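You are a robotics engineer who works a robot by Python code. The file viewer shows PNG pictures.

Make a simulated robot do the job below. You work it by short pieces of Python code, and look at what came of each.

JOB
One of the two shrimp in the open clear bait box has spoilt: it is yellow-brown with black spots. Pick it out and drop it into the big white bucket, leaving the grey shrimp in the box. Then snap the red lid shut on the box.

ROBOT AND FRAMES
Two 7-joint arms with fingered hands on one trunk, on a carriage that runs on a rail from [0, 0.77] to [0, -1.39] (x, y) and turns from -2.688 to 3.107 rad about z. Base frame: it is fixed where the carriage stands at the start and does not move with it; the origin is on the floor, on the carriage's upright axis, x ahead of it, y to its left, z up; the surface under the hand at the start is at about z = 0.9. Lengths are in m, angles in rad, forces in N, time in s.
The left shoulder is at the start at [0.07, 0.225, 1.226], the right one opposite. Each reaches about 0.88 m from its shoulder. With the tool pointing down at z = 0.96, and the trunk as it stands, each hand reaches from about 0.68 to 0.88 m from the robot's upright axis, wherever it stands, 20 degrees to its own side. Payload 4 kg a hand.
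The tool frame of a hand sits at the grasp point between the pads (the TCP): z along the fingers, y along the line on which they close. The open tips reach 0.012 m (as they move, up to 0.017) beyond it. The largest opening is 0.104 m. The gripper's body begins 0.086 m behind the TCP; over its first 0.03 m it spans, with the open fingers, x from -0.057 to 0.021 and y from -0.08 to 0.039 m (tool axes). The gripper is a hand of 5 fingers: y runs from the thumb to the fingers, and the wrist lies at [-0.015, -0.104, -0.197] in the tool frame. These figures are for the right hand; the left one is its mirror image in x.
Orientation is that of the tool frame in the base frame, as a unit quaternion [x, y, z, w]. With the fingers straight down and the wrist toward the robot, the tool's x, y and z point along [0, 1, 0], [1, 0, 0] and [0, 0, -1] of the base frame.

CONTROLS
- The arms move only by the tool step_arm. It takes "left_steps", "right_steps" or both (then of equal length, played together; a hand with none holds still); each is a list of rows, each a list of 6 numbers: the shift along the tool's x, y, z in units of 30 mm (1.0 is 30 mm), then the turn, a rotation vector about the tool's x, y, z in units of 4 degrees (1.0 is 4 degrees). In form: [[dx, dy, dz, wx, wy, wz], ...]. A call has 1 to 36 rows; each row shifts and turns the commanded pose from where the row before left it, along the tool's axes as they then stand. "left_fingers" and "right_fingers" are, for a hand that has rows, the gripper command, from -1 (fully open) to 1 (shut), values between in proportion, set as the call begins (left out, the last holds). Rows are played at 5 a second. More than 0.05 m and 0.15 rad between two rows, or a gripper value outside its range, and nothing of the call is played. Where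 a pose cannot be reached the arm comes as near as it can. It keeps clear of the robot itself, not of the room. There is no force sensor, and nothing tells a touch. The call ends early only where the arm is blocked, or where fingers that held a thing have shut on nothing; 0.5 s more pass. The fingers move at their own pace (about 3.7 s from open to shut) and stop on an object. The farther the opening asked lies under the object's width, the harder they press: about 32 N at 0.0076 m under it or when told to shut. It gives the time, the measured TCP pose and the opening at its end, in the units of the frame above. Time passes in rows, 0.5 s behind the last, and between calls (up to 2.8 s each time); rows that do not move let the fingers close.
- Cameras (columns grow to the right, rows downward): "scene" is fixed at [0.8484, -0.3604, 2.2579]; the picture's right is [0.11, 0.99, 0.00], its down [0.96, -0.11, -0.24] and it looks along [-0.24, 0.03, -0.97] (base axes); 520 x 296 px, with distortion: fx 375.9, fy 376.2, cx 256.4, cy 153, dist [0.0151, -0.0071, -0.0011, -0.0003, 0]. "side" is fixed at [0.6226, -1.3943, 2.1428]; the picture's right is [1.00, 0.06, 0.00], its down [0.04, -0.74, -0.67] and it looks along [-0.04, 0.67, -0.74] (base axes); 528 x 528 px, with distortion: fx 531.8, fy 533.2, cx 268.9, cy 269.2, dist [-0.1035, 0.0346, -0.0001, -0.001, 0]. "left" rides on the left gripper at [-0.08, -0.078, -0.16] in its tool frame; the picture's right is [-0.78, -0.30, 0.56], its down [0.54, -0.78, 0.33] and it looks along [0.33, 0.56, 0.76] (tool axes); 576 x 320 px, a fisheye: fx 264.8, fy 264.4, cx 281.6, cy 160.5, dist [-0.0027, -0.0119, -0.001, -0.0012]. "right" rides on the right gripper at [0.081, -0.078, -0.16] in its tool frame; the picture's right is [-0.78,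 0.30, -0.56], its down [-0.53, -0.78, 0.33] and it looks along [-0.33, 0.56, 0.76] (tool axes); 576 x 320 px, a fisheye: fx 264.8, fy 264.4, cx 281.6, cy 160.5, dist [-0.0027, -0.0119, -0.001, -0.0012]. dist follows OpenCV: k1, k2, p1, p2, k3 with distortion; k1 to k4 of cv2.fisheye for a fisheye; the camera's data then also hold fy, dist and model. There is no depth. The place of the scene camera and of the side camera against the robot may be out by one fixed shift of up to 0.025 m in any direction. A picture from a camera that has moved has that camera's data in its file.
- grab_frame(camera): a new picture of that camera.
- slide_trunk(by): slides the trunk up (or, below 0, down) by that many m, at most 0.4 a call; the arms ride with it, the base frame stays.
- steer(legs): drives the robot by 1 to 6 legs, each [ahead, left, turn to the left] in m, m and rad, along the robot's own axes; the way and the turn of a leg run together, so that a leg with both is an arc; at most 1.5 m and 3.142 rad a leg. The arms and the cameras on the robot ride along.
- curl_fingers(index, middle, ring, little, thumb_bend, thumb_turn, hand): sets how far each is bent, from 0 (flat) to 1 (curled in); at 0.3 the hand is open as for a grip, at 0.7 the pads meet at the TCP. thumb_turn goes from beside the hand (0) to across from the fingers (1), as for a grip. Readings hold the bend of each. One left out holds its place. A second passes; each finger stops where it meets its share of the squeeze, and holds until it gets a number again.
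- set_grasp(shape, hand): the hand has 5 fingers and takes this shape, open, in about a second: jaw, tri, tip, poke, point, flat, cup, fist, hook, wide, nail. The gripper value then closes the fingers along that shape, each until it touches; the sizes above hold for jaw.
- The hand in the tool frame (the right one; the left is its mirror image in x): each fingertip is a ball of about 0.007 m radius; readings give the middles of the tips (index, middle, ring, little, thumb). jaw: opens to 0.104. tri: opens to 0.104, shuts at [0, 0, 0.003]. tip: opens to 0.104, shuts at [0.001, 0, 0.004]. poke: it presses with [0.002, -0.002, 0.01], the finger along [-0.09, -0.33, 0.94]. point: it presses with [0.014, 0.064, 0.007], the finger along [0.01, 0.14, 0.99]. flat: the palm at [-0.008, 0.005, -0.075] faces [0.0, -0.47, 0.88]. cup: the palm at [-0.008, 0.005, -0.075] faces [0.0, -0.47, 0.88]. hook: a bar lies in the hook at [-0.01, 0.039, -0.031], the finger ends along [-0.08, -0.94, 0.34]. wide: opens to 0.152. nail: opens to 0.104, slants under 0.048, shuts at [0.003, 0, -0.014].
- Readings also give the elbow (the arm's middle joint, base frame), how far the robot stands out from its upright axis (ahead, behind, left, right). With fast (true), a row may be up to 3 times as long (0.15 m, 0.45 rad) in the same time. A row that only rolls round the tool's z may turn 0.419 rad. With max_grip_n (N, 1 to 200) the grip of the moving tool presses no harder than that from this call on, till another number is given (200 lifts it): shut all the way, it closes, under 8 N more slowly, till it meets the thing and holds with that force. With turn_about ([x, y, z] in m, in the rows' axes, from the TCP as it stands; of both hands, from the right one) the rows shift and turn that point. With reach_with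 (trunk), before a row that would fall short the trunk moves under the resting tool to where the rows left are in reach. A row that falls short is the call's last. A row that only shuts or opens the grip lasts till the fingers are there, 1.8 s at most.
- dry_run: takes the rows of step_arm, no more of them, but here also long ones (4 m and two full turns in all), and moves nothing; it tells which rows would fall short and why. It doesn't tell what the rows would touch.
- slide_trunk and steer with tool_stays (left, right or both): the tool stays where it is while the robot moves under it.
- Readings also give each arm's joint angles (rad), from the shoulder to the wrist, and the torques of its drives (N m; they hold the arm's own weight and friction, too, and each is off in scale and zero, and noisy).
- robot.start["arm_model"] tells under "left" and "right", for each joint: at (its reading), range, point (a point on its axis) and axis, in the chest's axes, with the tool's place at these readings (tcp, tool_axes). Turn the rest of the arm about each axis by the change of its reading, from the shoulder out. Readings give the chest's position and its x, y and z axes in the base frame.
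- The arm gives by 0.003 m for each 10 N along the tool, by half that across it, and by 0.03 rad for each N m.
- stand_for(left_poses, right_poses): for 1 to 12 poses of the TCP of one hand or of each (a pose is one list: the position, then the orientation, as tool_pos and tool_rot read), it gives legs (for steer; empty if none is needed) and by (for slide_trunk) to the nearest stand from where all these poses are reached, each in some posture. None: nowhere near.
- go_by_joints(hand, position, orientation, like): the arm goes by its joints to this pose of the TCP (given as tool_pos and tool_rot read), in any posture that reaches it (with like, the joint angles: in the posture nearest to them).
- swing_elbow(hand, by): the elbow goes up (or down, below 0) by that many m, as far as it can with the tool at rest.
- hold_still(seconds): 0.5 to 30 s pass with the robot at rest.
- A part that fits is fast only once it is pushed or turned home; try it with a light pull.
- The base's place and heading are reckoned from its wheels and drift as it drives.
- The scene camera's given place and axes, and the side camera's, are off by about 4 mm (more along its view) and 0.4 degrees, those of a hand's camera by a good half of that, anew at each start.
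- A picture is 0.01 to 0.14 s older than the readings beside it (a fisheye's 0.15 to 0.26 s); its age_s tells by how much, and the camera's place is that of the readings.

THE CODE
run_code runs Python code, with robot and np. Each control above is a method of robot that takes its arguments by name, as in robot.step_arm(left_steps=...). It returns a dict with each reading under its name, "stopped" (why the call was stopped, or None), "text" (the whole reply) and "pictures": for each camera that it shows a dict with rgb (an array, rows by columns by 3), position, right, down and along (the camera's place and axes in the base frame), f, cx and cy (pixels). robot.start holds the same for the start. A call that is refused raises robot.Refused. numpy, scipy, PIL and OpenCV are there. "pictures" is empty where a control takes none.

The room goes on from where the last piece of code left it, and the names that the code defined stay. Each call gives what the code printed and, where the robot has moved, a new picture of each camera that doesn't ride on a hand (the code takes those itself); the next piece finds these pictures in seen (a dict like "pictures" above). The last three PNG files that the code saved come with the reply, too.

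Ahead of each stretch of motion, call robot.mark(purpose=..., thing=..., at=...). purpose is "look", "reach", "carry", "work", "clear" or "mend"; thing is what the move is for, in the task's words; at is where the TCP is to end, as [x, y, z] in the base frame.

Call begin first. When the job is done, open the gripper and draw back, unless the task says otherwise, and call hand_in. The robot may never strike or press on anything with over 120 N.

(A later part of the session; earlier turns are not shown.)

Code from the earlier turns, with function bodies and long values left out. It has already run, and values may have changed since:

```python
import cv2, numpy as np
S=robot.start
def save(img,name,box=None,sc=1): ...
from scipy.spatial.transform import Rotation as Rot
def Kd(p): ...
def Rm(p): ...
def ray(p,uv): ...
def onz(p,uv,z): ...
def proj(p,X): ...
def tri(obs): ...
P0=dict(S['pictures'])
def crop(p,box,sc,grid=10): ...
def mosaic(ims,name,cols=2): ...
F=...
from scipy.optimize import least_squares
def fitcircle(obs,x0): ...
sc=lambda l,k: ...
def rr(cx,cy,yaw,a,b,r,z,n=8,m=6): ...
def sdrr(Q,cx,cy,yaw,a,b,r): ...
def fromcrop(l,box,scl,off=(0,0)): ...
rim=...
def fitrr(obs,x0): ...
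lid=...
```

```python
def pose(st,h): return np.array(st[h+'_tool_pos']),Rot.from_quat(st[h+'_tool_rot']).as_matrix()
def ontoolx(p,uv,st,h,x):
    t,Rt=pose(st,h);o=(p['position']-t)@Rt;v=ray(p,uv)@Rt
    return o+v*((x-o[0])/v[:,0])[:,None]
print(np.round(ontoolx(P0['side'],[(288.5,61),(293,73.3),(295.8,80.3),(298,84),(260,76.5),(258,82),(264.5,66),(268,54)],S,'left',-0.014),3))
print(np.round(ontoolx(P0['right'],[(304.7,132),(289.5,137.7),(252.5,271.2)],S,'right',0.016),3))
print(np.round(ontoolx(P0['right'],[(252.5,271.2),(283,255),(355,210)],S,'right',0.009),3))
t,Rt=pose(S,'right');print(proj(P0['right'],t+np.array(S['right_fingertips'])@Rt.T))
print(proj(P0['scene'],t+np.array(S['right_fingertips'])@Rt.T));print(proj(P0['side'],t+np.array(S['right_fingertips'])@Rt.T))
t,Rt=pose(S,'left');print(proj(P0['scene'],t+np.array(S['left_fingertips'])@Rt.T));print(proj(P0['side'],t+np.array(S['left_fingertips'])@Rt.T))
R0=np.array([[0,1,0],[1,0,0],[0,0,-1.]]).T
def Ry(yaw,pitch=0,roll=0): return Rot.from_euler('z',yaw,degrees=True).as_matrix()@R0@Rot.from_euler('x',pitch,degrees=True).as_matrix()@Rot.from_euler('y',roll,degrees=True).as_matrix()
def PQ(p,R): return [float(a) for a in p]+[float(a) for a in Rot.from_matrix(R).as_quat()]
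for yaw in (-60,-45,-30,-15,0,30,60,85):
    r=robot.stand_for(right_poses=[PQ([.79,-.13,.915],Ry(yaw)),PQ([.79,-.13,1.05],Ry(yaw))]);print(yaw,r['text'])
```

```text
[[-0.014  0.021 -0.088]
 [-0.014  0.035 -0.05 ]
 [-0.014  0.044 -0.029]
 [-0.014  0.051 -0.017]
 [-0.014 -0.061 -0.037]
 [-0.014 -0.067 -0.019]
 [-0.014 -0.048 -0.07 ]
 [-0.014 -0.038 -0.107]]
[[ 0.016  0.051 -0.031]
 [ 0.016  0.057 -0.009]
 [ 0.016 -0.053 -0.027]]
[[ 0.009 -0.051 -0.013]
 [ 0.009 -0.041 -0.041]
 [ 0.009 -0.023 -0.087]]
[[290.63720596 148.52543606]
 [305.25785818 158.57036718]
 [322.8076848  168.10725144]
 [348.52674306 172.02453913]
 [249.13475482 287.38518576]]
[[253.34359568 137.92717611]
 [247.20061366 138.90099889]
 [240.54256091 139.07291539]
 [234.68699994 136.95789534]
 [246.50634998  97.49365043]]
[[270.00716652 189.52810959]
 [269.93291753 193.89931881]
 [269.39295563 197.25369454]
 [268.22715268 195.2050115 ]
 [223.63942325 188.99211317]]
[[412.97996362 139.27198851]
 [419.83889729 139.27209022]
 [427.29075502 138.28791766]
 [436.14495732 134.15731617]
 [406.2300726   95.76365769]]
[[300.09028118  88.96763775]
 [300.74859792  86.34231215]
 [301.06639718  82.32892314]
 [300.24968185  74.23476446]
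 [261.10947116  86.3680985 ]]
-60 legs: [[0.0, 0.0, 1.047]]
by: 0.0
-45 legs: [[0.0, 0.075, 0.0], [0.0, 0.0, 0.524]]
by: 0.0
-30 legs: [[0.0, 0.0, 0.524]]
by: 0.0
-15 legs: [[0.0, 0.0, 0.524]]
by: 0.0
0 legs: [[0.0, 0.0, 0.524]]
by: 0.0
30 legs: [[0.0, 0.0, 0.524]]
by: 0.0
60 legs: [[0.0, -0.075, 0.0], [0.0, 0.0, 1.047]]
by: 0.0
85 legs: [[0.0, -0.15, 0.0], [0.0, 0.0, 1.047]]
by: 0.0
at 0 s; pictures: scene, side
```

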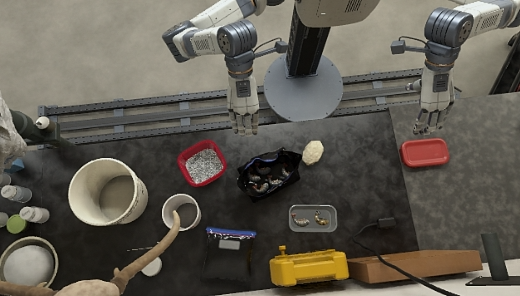

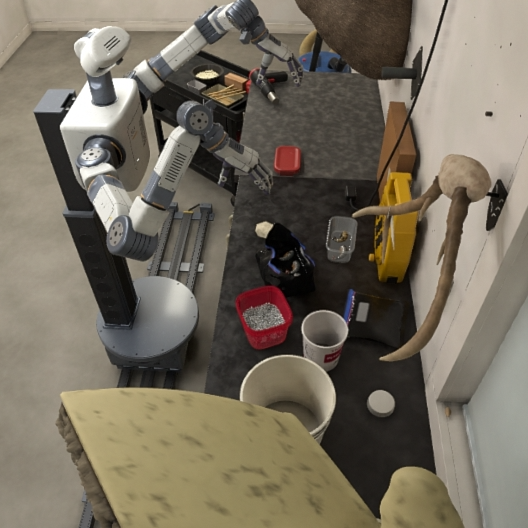

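```python
AM=S['arm_model']
def fk(h,q,full=False):
    m=AM[h];R=np.eye(3);t=np.zeros(3);pts=[]
    for i in range(7):
        a=np.array(m['axis'][i]);a/=np.linalg.norm(a);p=np.array(m['point'][i])
        pts.append(R@p+t)
        Ri=Rot.from_rotvec(a*(q[i]-m['at'][i])).as_matrix()
        t=t+R@(p-Ri@p);R=R@Ri
    out=(R@np.array(m['tcp'])+t,R@np.array(m['tool_axes']).T)
    return out+(np.array(pts),) if full else out
def chest(y=0,head=0,dz=0): return np.array([0,y,1.225+dz]),Rot.from_euler('z',head).as_matrix()
def ik(h,p,R,ch,q0,w=0.002):
    c,Rc=ch;pc=Rc.T@(np.array(p)-c);Rcl=Rc.T@R;rg=np.array(AM[h]['range'])
    def f(q):
        t,Rt=fk(h,q);mid=(q-rg.mean(1))/(rg[:,1]-rg[:,0])*2
        return np.r_[t-pc,0.3*Rot.from_matrix(Rcl.T@Rt).as_rotvec(),w*(q-q0)*.3,w*mid**7*2]
    s=least_squares(f,np.clip(q0,rg[:,0]+1e-3,rg[:,1]-1e-3),bounds=(rg[:,0],rg[:,1]))
    q=s.x;return q,np.linalg.norm(s.fun[:6]),np.min(np.minimum(q-rg[:,0],rg[:,1]-q))
qR=np.array(S['right_joint angles']);qL=np.array(S['left_joint angles'])
np.set_printoptions(precision=4,suppress=True,linewidth=160)
for dz in (0,-.1,-.2):
  for yaw in (-45,-20,0,30,60,85):
    q,e,m=ik('right',[.79,-.13,.915],Ry(yaw),chest(0,0,dz),qR);print('R',dz,yaw,np.round(q,2),round(e,4),round(m,2),np.round(fk('right',q,True)[2][3]+chest(0,0,dz)[0],2))
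  for yaw in (-96,-60,-30,-6):
    q,e,m=ik('left',[.79,-.13,.915],Ry(yaw),chest(0,0,dz),qL);print('L',dz,yaw,np.round(q,2),round(e,4),round(m,2))
```

```text
R 0 -45 [ 1.41 -0.16 -1.74  0.18 -2.1   1.15 -1.83] 0.0031 0.14 [ 0.4  -0.15  1.17]
R 0 -20 [ 1.44  0.13 -1.72  0.66 -2.1   1.   -2.03] 0.0 0.53 [ 0.41 -0.25  1.18]
R 0 0 [ 1.44  0.22 -1.7   0.73 -1.95  0.83 -2.43] 0.0 0.57 [ 0.4  -0.28  1.18]
R 0 30 [ 1.49  0.33 -1.84  0.87 -1.57  0.62 -3.  ] 0.0334 0.0 [ 0.4  -0.32  1.19]
R 0 60 [ 1.71  0.37 -2.3   1.21 -1.57  0.24 -3.  ] 0.1272 0.0 [ 0.39 -0.33  1.26]
R 0 85 [ 1.43  0.1  -2.57  0.15 -2.86 -1.2  -1.75] 0.0786 0.0 [ 0.4  -0.25  1.16]
L 0 -96 [ 1.5  -0.21 -2.57  0.29 -2.86 -0.95 -1.68] 0.1217 0.0
L 0 -60 [ 1.53 -0.08 -2.    0.81 -1.57  0.47 -3.  ] 0.1117 0.0
L 0 -30 [ 1.41 -0.3  -1.77  0.27 -1.58  0.67 -3.  ] 0.0434 0.0
L 0 -6 [ 1.38 -0.4  -1.59  0.16 -2.05  0.78 -2.49] 0.0414 0.0
R -0.1 -45 [ 1.58 -0.06 -1.71  0.39 -2.07  1.33 -1.82] 0.0001 0.35 [ 0.41 -0.19  1.12]
R -0.1 -20 [ 1.58  0.18 -1.66  0.76 -2.06  1.16 -2.08] 0.0 0.58 [ 0.41 -0.27  1.13]
R -0.1 0 [ 1.58  0.27 -1.66  0.82 -1.9   0.99 -2.46] 0.0 0.54 [ 0.4  -0.3   1.13]
R -0.1 30 [ 1.62  0.37 -1.74  0.94 -1.57  0.8  -3.  ] 0.0317 0.0 [ 0.39 -0.33  1.14]
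R -0.1 60 [ 1.81  0.45 -2.12  1.3  -1.57  0.46 -3.  ] 0.1347 0.0 [ 0.38 -0.36  1.19]
R -0.1 85 [ 1.55  0.09 -2.57  0.11 -2.86 -1.35 -1.64] 0.0791 0.0 [ 0.41 -0.25  1.1 ]
L -0.1 -96 [ 1.64 -0.21 -2.57  0.29 -2.86 -1.07 -1.57] 0.1144 0.0
L -0.1 -60 [ 1.64 -0.03 -1.85  0.88 -1.57  0.63 -3.  ] 0.1112 0.0
L -0.1 -30 [ 1.56 -0.29 -1.68  0.31 -1.57  0.82 -3.  ] 0.0358 0.0
L -0.1 -6 [ 1.54 -0.4  -1.58  0.18 -1.93  0.92 -2.55] 0.0329 0.0
R -0.2 -45 [ 1.72 -0.12 -1.66  0.24 -2.02  1.42 -1.98] 0.0007 0.21 [ 0.4  -0.16  1.07]
R -0.2 -20 [ 1.72  0.15 -1.6   0.7  -1.98  1.28 -2.2 ] 0.0 0.56 [ 0.41 -0.26  1.08]
R -0.2 0 [ 1.73  0.24 -1.61  0.77 -1.81  1.12 -2.55] 0.0 0.45 [ 0.4  -0.29  1.08]
R -0.2 30 [ 1.73  0.38 -1.63  0.94 -1.57  0.97 -3.  ] 0.0372 0.0 [ 0.39 -0.33  1.07]
R -0.2 60 [ 1.86  0.5  -1.89  1.32 -1.57  0.71 -3.  ] 0.146 0.0 [ 0.37 -0.37  1.11]
R -0.2 85 [ 2.16  0.36 -2.57  1.54 -1.63  0.01 -3.  ] 0.2264 0.0 [ 0.35 -0.33  1.19]
L -0.2 -96 [ 1.99  0.03 -2.24  1.3  -1.57  0.19 -3.  ] 0.2363 0.0
L -0.2 -60 [ 1.74 -0.01 -1.7   0.9  -1.57  0.79 -3.  ] 0.1177 0.0
L -0.2 -30 [ 1.7  -0.28 -1.6   0.33 -1.57  0.96 -3.  ] 0.04 0.0
L -0.2 -6 [ 1.7  -0.4  -1.57  0.17 -1.82  1.04 -2.6 ] 0.0365 0.0
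at 0 s; pictures: none, as the robot has not moved
```

```python
from scipy.spatial.transform import Slerp
from scipy.interpolate import CubicSpline,PchipInterpolator
ST=dict(S)
def upd(r):
    global ST
    ST.update({k:v for k,v in r.items() if k!='pictures'})
    if r.get('stopped'): print('STOPPED',r['stopped'])
    return r
def show(h):
    p,R=pose(ST,h);e=Rot.from_matrix(R@R0.T).as_euler('ZYX',degrees=True)
    print(h,'t',ST['time'],'pos',p,'ypr',np.round(e,1),'w',ST[h+'_width'],'q',ST[h+'_joint angles'],'tau',ST[h+'_joint torques'],'base',ST['robot x, y, heading'],ST['chest position'])
def rows_from(poses):
    out=[]
    for (p,R),(p2,R2) in zip(poses[:-1],poses[1:]):
        out.append([float(a) for a in np.r_[R.T@(p2-p)/0.03,np.degrees(Rot.from_matrix(R.T@R2).as_rotvec())/4]])
    return out
def path(start,wps,step=0.035,n=None,ease=0.25):
    Ps=np.array([start[0]]+[np.array(w[0],float) for w in wps]);Rs=[start[1]]+[w[1] for w in wps]
    d=[max(np.linalg.norm(Ps[i+1]-Ps[i]),Rot.from_matrix(Rs[i].T@Rs[i+1]).magnitude()/3,1e-5) for i in range(len(wps))]
    s=np.r_[0,np.cumsum(d)];f=PchipInterpolator(s,Ps);sl=Slerp(s,Rot.from_matrix(Rs))
    if n is None: n=max(2,int(np.ceil(s[-1]/step/(1-ease))))
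    u=(np.arange(n)+.5)/n;v=np.minimum(1,np.minimum(u,1-u)/max(ease,1e-6));c=np.r_[0,np.cumsum(v)];c=np.clip(c/c[-1]*s[-1],0,s[-1])
    return [(f(a),sl(a).as_matrix()) for a in c]
def gw(w,full=0.104): return float(np.clip(1-2*w/full,-1,1))
def move(h,wps,g=None,step=0.035,n=None,ease=.25,dry=False,**kw):
    rows=rows_from(path(pose(ST,h),wps,step,n,ease));a={h+'_steps':rows}
    if dry: print(len(rows),robot.dry_run(**a)['text']);return
    if g is not None: a[h+'_fingers']=g
    r=upd(robot.step_arm(**a,**kw));show(h);return r
def grab(c): return robot.grab_frame(camera=c)['pictures'][c]
wp=[([.70,-.19,1.16],Ry(-8)),([.780,-.128,1.035],Ry(-12))]
move('right',wp+[([.79,-.128,.915],Ry(-12))],dry=True)
robot.mark(purpose='reach',thing='spoilt shrimp',at=[.792,-.127,.915])
upd(robot.set_grasp(shape='tip',hand='right'));print(ST['right_bend'],ST['right_fingertips'])
r=move('right',wp,g=gw(.036));print(ST['right_bend'],ST['right_fingertips'],r['pictures'].keys())
P1={c:grab(c) for c in ('scene','side','left','right')};S1=dict(ST)
save(P1['right']['rgb'],'a.png',None,2.5);save(P1['left']['rgb'],'b.png',None,2.5)
mosaic([crop(P1['side'],(280,130,400,270),6),crop(P1['scene'],(260,120,380,260),6)],'c.png')
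```

```text
22 every row is in reach
right fingertips at the last pose, as now bent (base frame): [[0.849, -0.133, 0.912], [0.846, -0.15, 0.911], [0.843, -0.167, 0.915], [0.838, -0.181, 0.934], [0.733, -0.115, 0.913]]
[0.31, 0.9, 0.93, 0.92, 0.3, 0.97] [[-0.0005, 0.0579, 0.0025], [-0.0088, -0.0043, -0.0418], [-0.0252, -0.0065, -0.0528], [-0.0369, -0.0092, -0.0554], [-0.0001, -0.0595, 0.0017]]
right t 4.7 pos [ 0.7804 -0.1259  1.0357] ypr [-12.1   0.1   0.1] w 0.0357 q [1.47, 0.234, -1.29, 0.871, -2.292, 1.265, -2.279] tau [24.36, 1.01, 5.49, 1.7, -0.55, -0.45, -0.01] base [-0.0027, -0.0008, 0.0] [-0.0006, 0.0007, 1.2237]
[0.56, 0.93, 0.95, 0.96, 0.57, 1.0] [[-0.0009, 0.0249, 0.0035], [-0.0089, -0.0037, -0.0477], [-0.0246, -0.0071, -0.0549], [-0.0359, -0.0086, -0.0623], [0.0003, -0.0258, 0.0031]] dict_keys([])
at 5 s; pictures: scene, side, a.png, b.png, c.png
```

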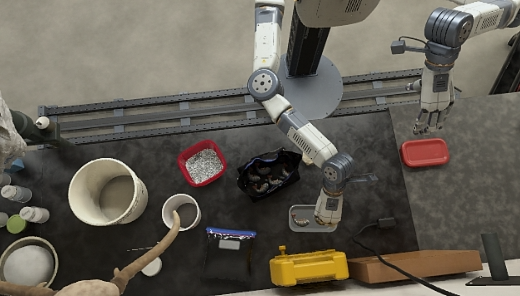

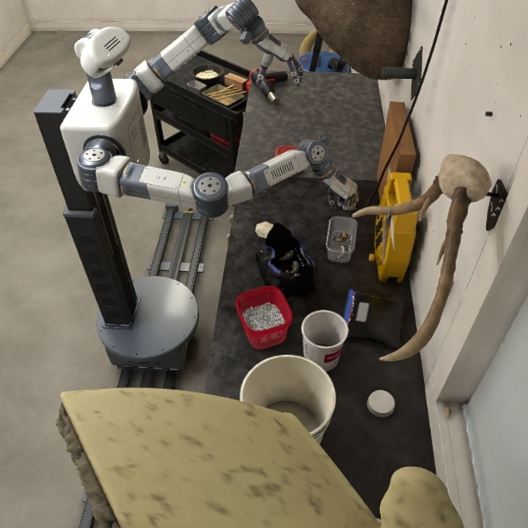

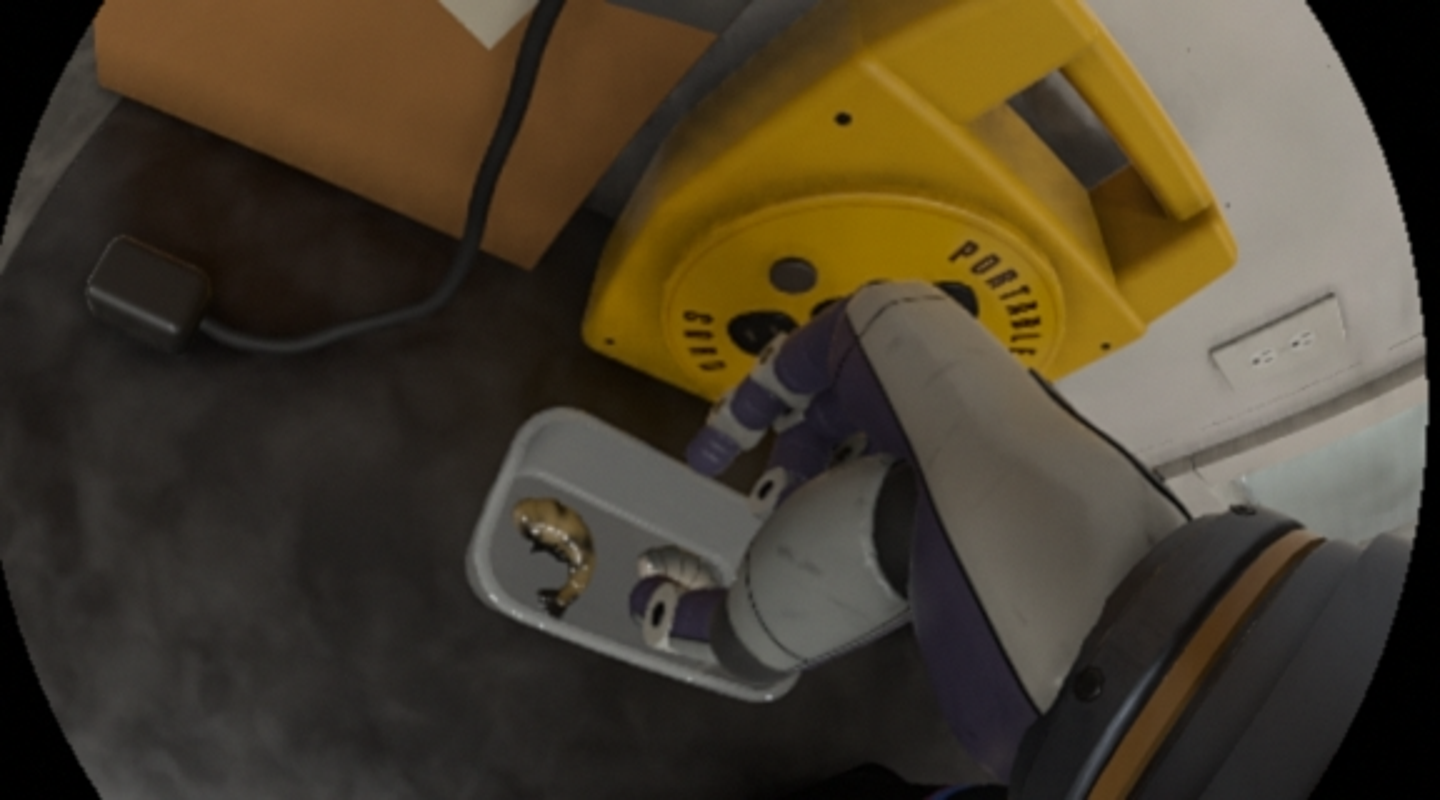

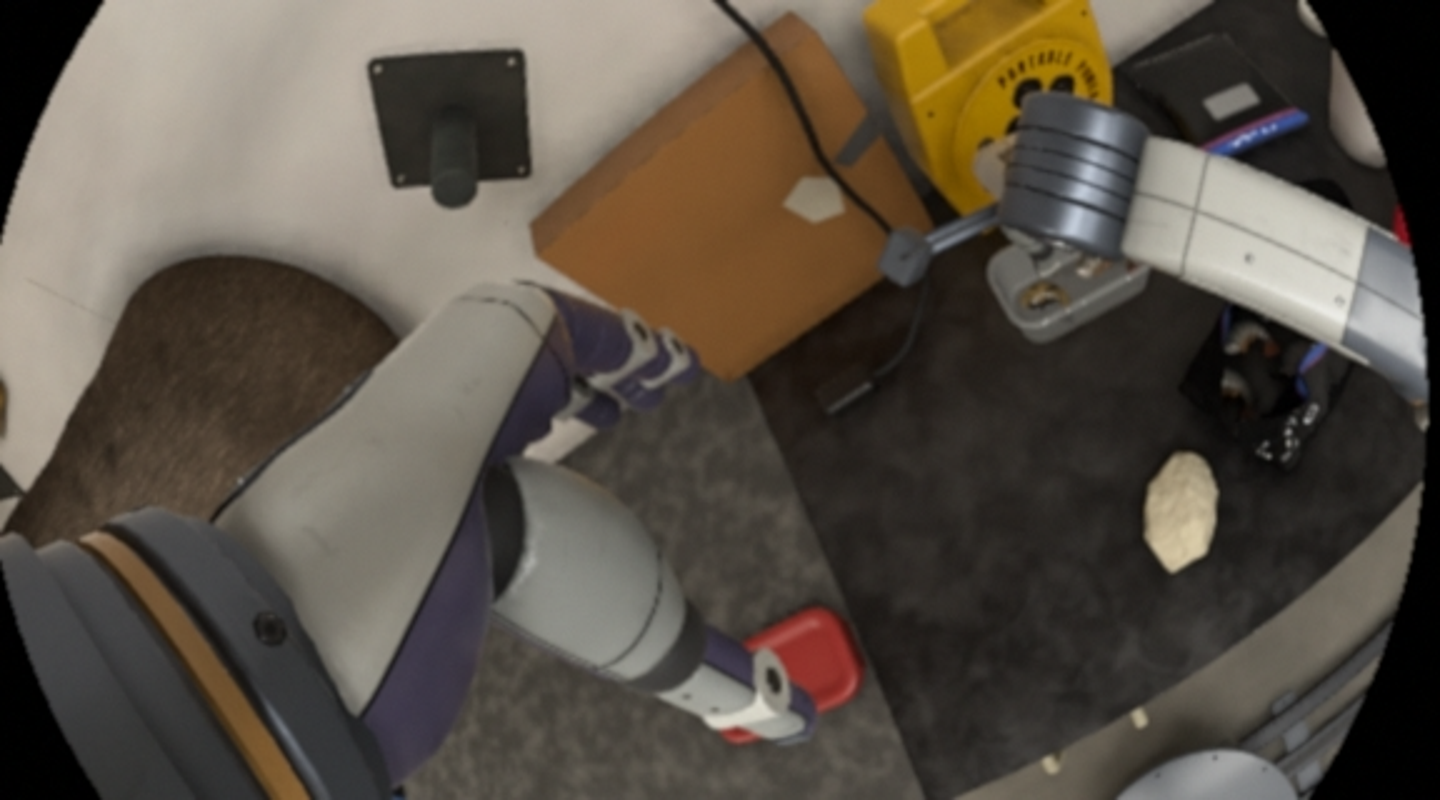

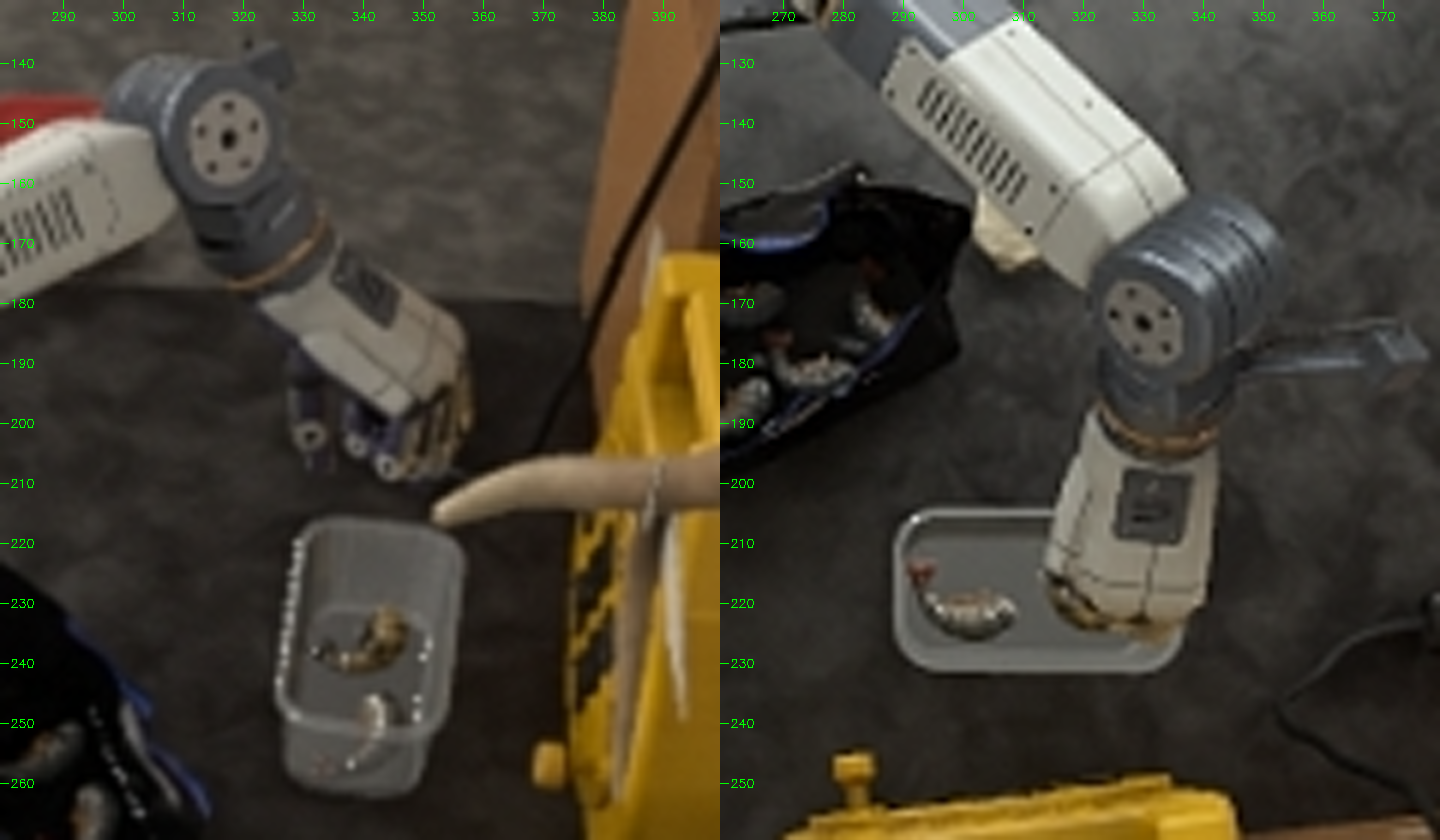

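```python
def avg(c,n=4):
    ps=[grab(c) for _ in range(n)];p=dict(ps[0]);p['rgb']=np.mean([q['rgb'] for q in ps],0).round().astype(np.uint8);return p
def br(p,g=1.5):
    q=dict(p);q['rgb']=np.clip(p['rgb'].astype(float)*g,0,255).astype(np.uint8);return q
def draw(im,p,box,scl,X,col=(0,255,255),closed=True,dots=False):
    uv=((proj(p,X)-box[:2]+.5)*scl)
    if dots:
        for a in uv: cv2.circle(im,tuple(int(b) for b in a),3,col,-1)
    else: cv2.polylines(im,[(uv*16).astype(np.int32)],closed,col,1,cv2.LINE_AA,4)
    return im
bx=(175,125,345,295);im=crop(br(P1['right']),bx,7)
t,Rt=pose(S1,'right')
draw(im,P1['right'],bx,7,t+np.array(S1['right_fingertips'])@Rt.T,dots=True)
draw(im,P1['right'],bx,7,rr(0.7821,-0.1666,-0.0986,0.0458,0.0805,0.0266,0.9678),(255,0,0))
mosaic([im],'a.png',1)
mosaic([crop(br(P1['right']),(210,0,510,170),4.5)],'b.png',1)
mosaic([crop(br(P0['right']),(160,0,310,110),5),crop(br(P0['left']),(320,0,470,110),5),crop(br(P0['side']),(320,165,470,290),5),crop(br(P0['scene']),(255,195,405,295),5)],'c.png',2)
```

```text
at 5 s; pictures: a.png, b.png, c.png
```

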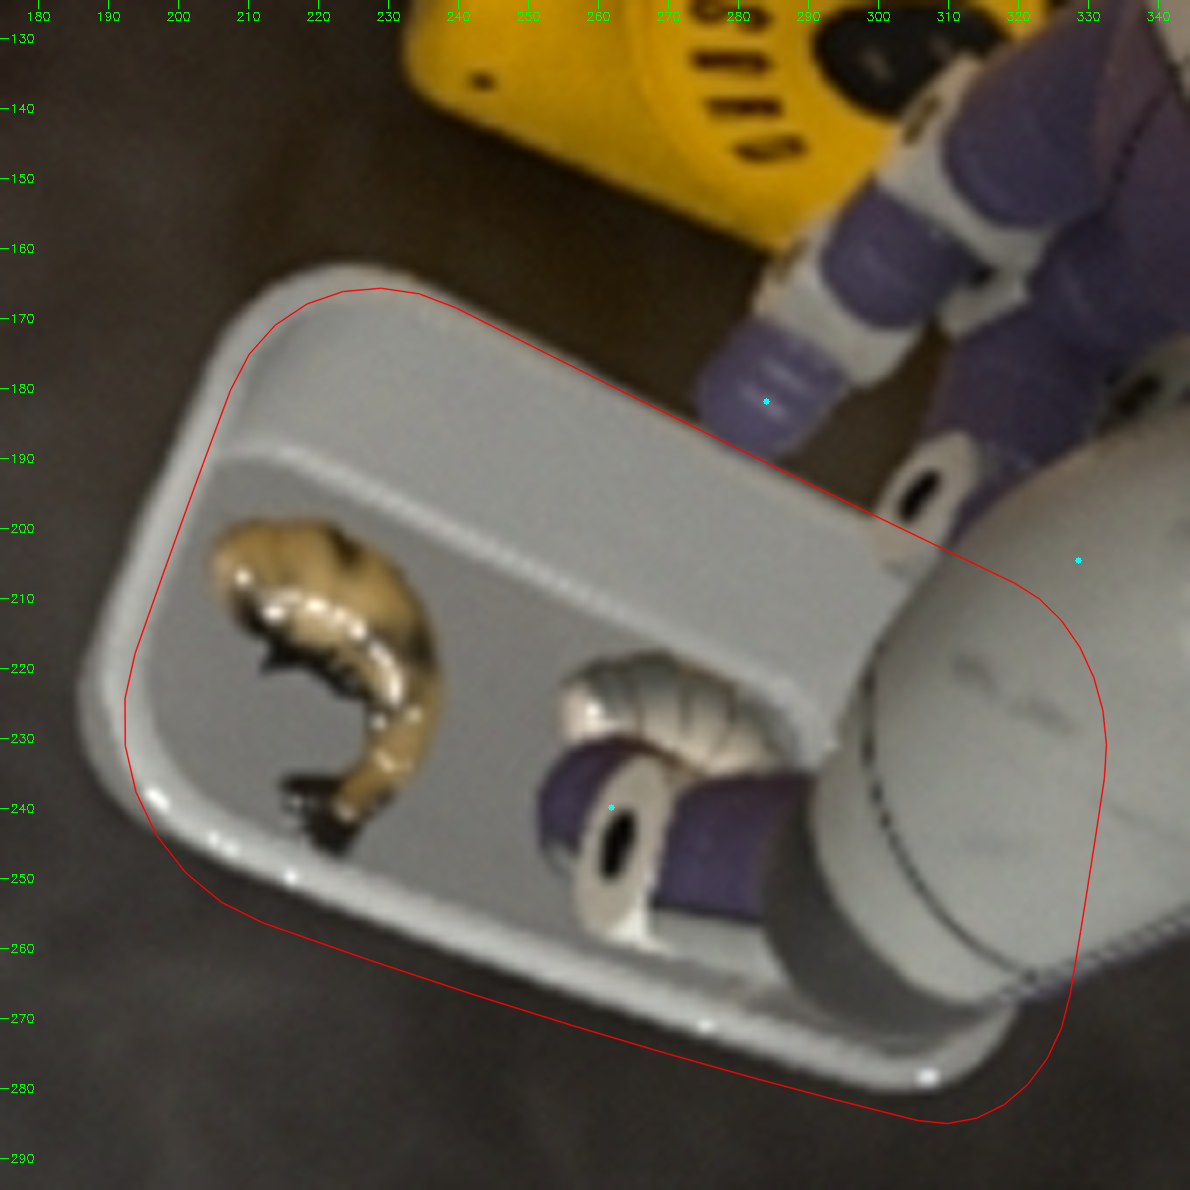

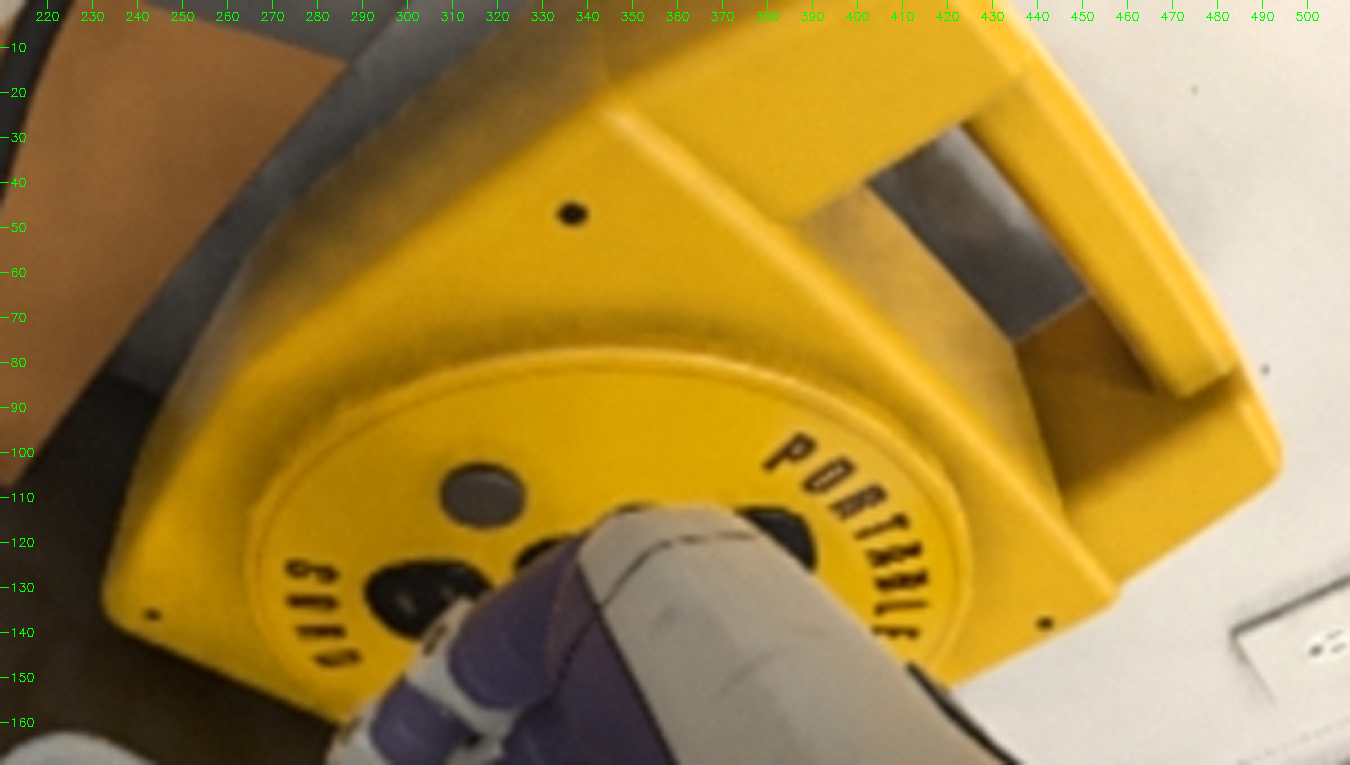

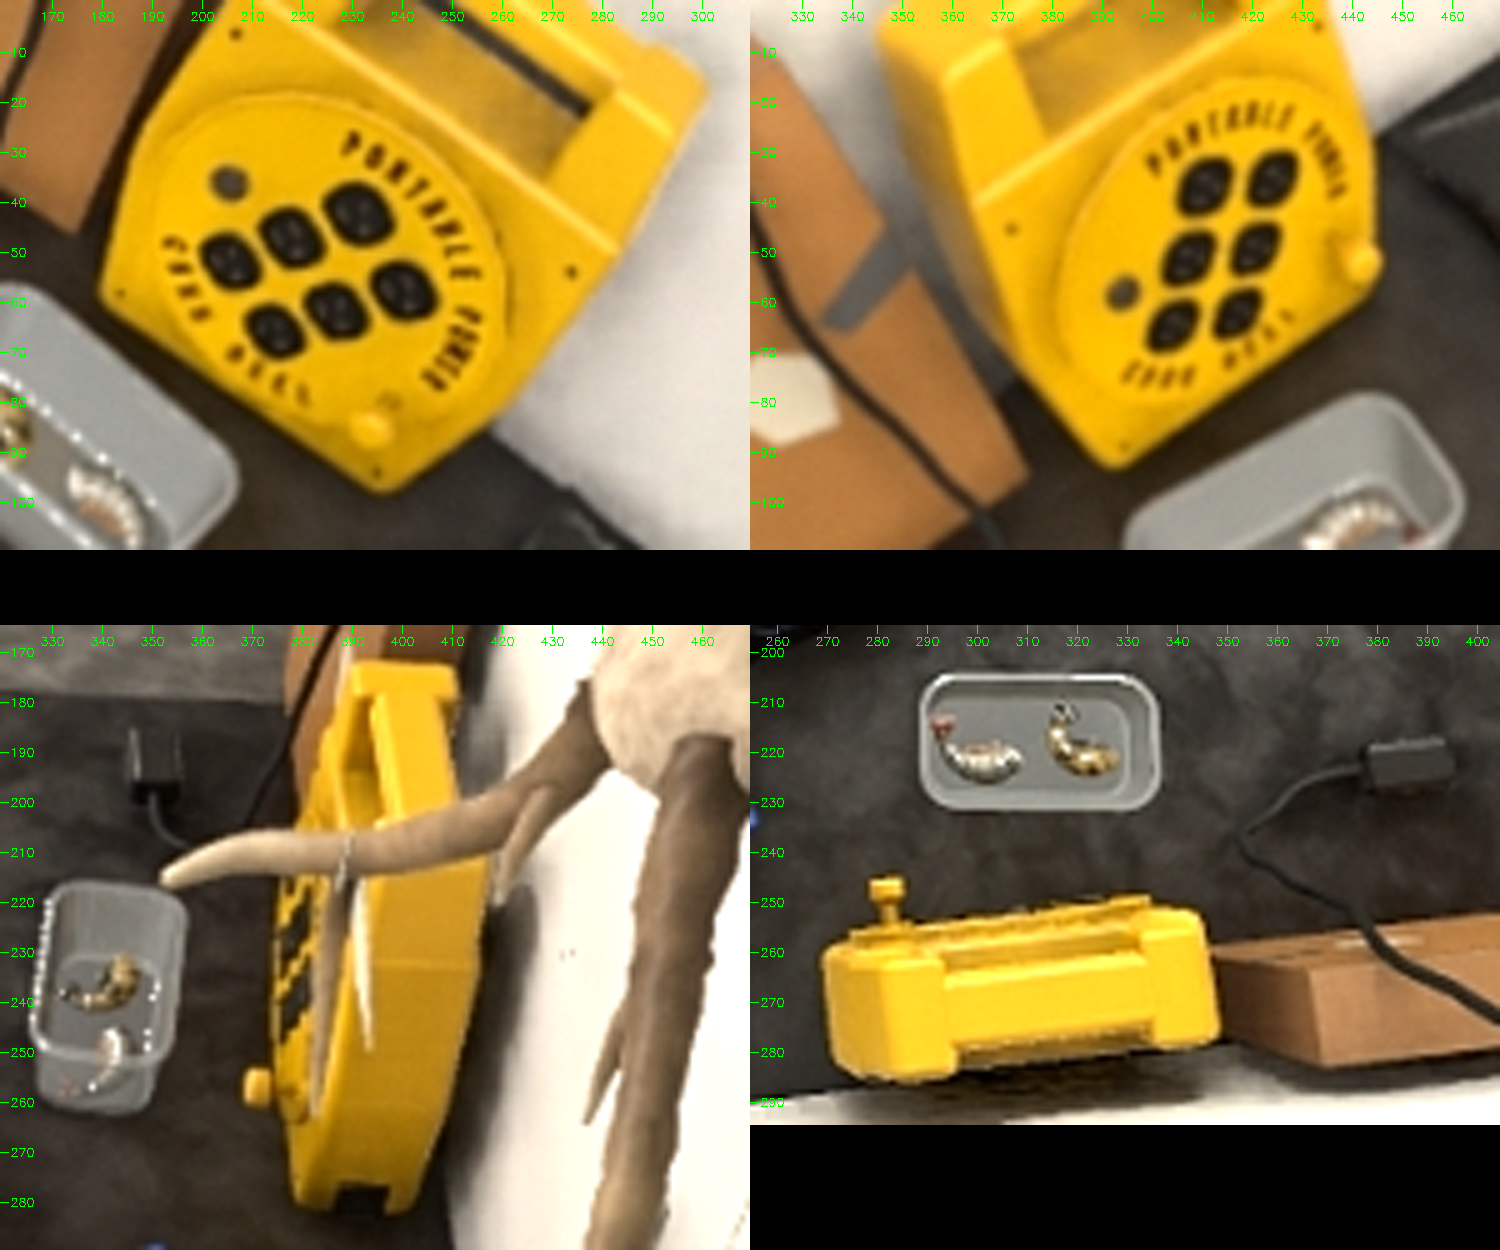

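```python
V={'scene':(P0['scene'],'scene'),'side':(P0['side'],'side'),'left':(P0['left'],'left'),'right':(P0['right'],'right'),'r1':(P1['right'],'right')}
rim['r1']=fromcrop([(355,263),(290,277),(235,322),(185,425),(140,555),(105,660),(110,750),(190,850),(300,897),(500,972),(700,1038),(850,1083),(920,1094),(990,1060),(430,287),(560,355),(690,422),(830,490)],(175,125),7)
PT={k:dict(F[k]) for k in ('tail','knob','ghead')}
PT['s1']=dict(right=(206.8,6.3),left=(371.8,45.2),r1=(336.7,47))
PT['s2']=dict(right=(183.7,58.1),left=(394.2,88.9),r1=(243.3,136))
PT['s3']=dict(right=(273.8,53.8),left=(433,4.8),r1=(441.8,138))
PT['btn']=dict(right=(205.3,36.1),left=(394,58.2),r1=(316.8,109.7))
PT['plug']=dict(F['plug'],r1=(59,116.5))
PT['stail']=dict(scene=(317,211.5),side=(332.5,238),r1=(221,240.5))
KN=[]  # known 3D points: (view, X, uv, sigma)
t,Rt=pose(S1,'right');ft=t+np.array(S1['right_fingertips'])@Rt.T
KN+=[('r1',ft[0],(282.7,181.3),1.),('r1',ft[4],(261.5,239.8),1.5),('side',ft[4],(332.3,205.5),1.)]
t,Rt=pose(S,'left');ft=t+np.array(S['left_fingertips'])@Rt.T
KN+=[('side',ft[0],(298,83.5),1.),('side',ft[4],(258.3,81),1.),('scene',ft[4],(407.5,87.5),1.)]
t,Rt=pose(S,'right');ft=t+np.array(S['right_fingertips'])@Rt.T
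KN+=[('side',ft[4],(220.5,183.5),1.),('scene',ft[0],(254,131.3),1.),('scene',ft[3],(235.4,130.5),1.),('right',ft[0],(289,147),1.5)]
CI={'scene':0,'side':1,'left':2,'right':3}
def corr(p,cam,c,extra=None):
    k=CI[cam];w=c[3+6*k:6+6*k];d=c[6+6*k:9+6*k]
    if extra is not None: w=w+extra[:3];d=d+extra[3:]
    R=Rm(p);q=dict(p);q['position']=p['position']+R@d+(c[:3] if k<2 else 0)
    R=R@Rot.from_rotvec(w).as_matrix();q['right'],q['down'],q['along']=R.T
    return q
def BA(shapes,x0s):
    names=list(PT);vs=list(V)
    X0=[tri([(V[v][0],uv) for v,uv in PT[n].items()])[0] for n in names]
    x0=np.r_[np.zeros(27),np.zeros(6*len(vs)),np.ravel(x0s),np.ravel(X0)]
    sig=np.r_[[.012]*3,[.005]*3,[.003,.003,.005],[.005]*3,[.003,.003,.005],[.003]*3,[.0017,.0017,.003],[.003]*3,[.0017,.0017,.003],np.tile([.0015]*3+[.0007]*3,len(vs))]
    n0=len(sig);n1=n0+7*len(shapes)
    def cams(x): return {v:corr(V[v][0],V[v][1],x,x[27+6*i:33+6*i]) for i,v in enumerate(vs)}
    def f(x):
        C=cams(x);r=[x[:n0]/sig]
        for j,sh in enumerate(shapes):
            b=x[n0+7*j:n0+7*j+7]
            for v,uv in sh.items():
                Q=onz(C[v],uv,b[6]).reshape(-1,3);r.append(sdrr(Q,*b[:6])/np.linalg.norm(Q-C[v]['position'],axis=1)*C[v]['f']/0.5-0.3/0.5)
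        for i,n in enumerate(names):
            for v,uv in PT[n].items(): r.append((proj(C[v],x[n1+3*i:n1+3*i+3])[0]-uv)/(0.35 if n[0] in 'sb' and n!='stail' else 1.))
        for v,X,uv,s in KN: r.append((proj(C[v],X)[0]-uv)/s)
        return np.concatenate(r)
    s=least_squares(f,x0,loss='soft_l1',f_scale=1.5,x_scale=.003,diff_step=None)
    sd=np.sqrt(np.diag(np.linalg.pinv(s.jac.T@s.jac)))
    print('rms',np.sqrt(np.mean(s.fun**2)),'max',np.abs(s.fun).max());print(s.x[:3]);print(s.x[3:27].reshape(4,6))
    print(s.x[n0:n1].reshape(-1,7));print('sd',sd[n0:n1].reshape(-1,7))
    return s.x[:27],cams(s.x),s.x[n0:n1].reshape(-1,7),dict(zip(names,s.x[n1:].reshape(-1,3)))
cal,C,(BOX,),XP=BA([rim],[[.782,-.166,-.1,.046,.08,.025,.965]]);print(XP)
def ortho(p,z,c,half=(.06,.1),res=.0002,yaw=0):
    xs=np.arange(half[0],-half[0],-res);ys=np.arange(half[1],-half[1],-res)
    Xg,Yg=np.meshgrid(xs,ys,indexing='ij');cs,sn=np.cos(yaw),np.sin(yaw)
    uv=proj(p,np.c_[c[0]+cs*Xg.ravel()-sn*Yg.ravel(),c[1]+sn*Xg.ravel()+cs*Yg.ravel(),np.full(Xg.size,z)]).reshape(*Xg.shape,2).astype(np.float32)
    im=cv2.remap(np.ascontiguousarray(p['rgb']).astype(np.uint8),uv[...,0],uv[...,1],cv2.INTER_CUBIC)
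    for a in np.arange(-.1,.101,.01):
        for b in np.arange(-.1,.101,.01):
            cv2.circle(im,(int(round((half[1]-b)/res)),int(round((half[0]-a)/res))),2 if abs(a)<1e-6 or abs(b)<1e-6 else 1,(0,255,0),-1)
    return im
mosaic([ortho(br(C[v]),.911,BOX[:2],res=.0003,yaw=BOX[2]) for v in ('r1','scene','side','left')],'a.png')
```

```text
rms 0.45165583040460433 max 1.7445204890679804
[ 0.0118 -0.0033 -0.0102]
[[-0.0014 -0.0006  0.0054  0.0001  0.001   0.0001]
 [-0.0021 -0.0019 -0.0007 -0.0004  0.0003  0.0003]
 [-0.0013 -0.0006  0.0011  0.      0.0007  0.0031]
 [-0.0012  0.0009 -0.0004  0.0007  0.0002 -0.0007]]
[[ 0.7873 -0.1664 -0.1136  0.0456  0.0808  0.0248  0.9588]]
sd [[0.0008 0.0009 0.0046 0.0003 0.0004 0.0008 0.0015]]
{'tail': array([ 0.7663, -0.2245,  0.908 ]), 'knob': array([ 0.8718, -0.2843,  0.9772]), 'ghead': array([ 0.7948, -0.1742,  0.9153]), 's1': array([ 0.9014, -0.1245,  1.0998]), 's2': array([ 0.9015, -0.1311,  0.9207]), 's3': array([ 0.9019, -0.3076,  1.1001]), 'btn': array([ 0.8913, -0.1579,  1.0351]), 'plug': array([0.8304, 0.0907, 0.9175]), 'stail': array([ 0.7669, -0.1371,  0.9065])}
at 5 s; pictures: a.png
```

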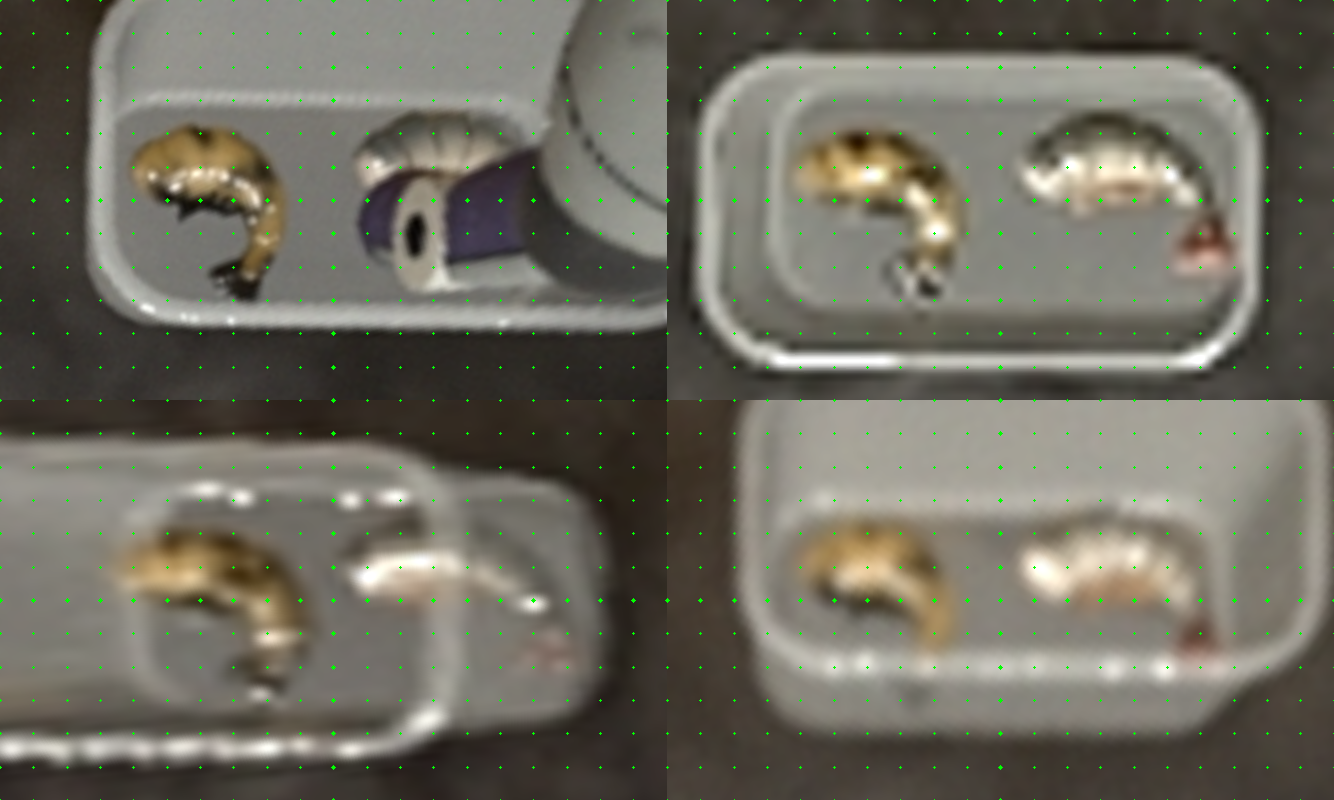

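```python
print('PIP',ontoolx(C['r1'],[(306,141.5)],S1,'right',0.0125),ontoolx(C['r1'],[(306,141.5)],S1,'right',0.015))
print('DIP',ontoolx(C['r1'],[(286.5,162)],S1,'right',0.008),ontoolx(C['r1'],[(286.5,162)],S1,'right',0.010))
print('thumb IP',ontoolx(C['r1'],[(263,245)],S1,'right',0.009))
print('mid DIP',ontoolx(C['r1'],[(306,195)],S1,'right',-0.002))
sd1=corr(P1['side'],'side',cal);sc1=corr(P1['scene'],'scene',cal)
print('thumb side',ontoolx(sd1,[(331.2,202),(328,202),(327,195),(327,189)],S1,'right',-0.008))
print('little',ontoolx(sd1,[(343.8,207.3),(338.8,203.2),(346,199)],S1,'right',-0.05))
print('back',ontoolx(sd1,[(356.7,184),(358,195),(357.5,202),(356,207)],S1,'right',-0.0))
t,Rt=pose(S1,'right')
for z in (.04,.06,.08): print(z,(onz(sc1,[(313.5,215),(316,221.5),(322,224.5),(330,227),(334,227),(338,225.5),(341,219)],t[2]+z)-t)@Rt)
mosaic([crop(br(P1['side']),(315,170,375,220),12),crop(br(P1['scene']),(295,190,355,240),12)],'a.png')
```

```text
PIP [[ 0.0125  0.0369 -0.0367]] [[ 0.015   0.0326 -0.0413]]
DIP [[ 0.008   0.0335 -0.009 ]] [[ 0.01    0.0304 -0.0133]]
thumb IP [[ 0.009  -0.0359 -0.0205]]
mid DIP [[-0.002   0.0032 -0.0327]]
thumb side [[-0.008  -0.0314 -0.0169]
 [-0.008  -0.0414 -0.0146]
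 [-0.008  -0.0467 -0.0415]
 [-0.008  -0.0486 -0.0647]]
little [[-0.05    0.0133 -0.0413]
 [-0.05   -0.0032 -0.0536]
 [-0.05    0.0165 -0.0746]]
back [[ 0.      0.0378 -0.0971]
 [ 0.      0.0467 -0.0567]
 [ 0.      0.0485 -0.0292]
 [ 0.      0.0463 -0.0084]]
0.04 [[-0.0517  0.0165 -0.0401]
 [-0.0428  0.0355 -0.0401]
 [-0.024   0.0428 -0.0401]
 [ 0.0007  0.0479 -0.0401]
 [ 0.0129  0.0467 -0.0401]
 [ 0.0248  0.041  -0.04  ]
 [ 0.0331  0.0205 -0.04  ]]
0.06 [[-0.0544  0.0184 -0.0601]
 [-0.0458  0.0371 -0.0601]
 [-0.0273  0.0442 -0.0601]
 [-0.003   0.0493 -0.0601]
 [ 0.009   0.0481 -0.0601]
 [ 0.0208  0.0425 -0.06  ]
 [ 0.0289  0.0223 -0.06  ]]
0.08 [[-0.0572  0.0203 -0.0801]
 [-0.0487  0.0386 -0.0801]
 [-0.0305  0.0456 -0.0801]
 [-0.0066  0.0506 -0.0801]
 [ 0.0051  0.0495 -0.0801]
 [ 0.0167  0.044  -0.08  ]
 [ 0.0247  0.0241 -0.08  ]]
at 5 s; pictures: a.png
```

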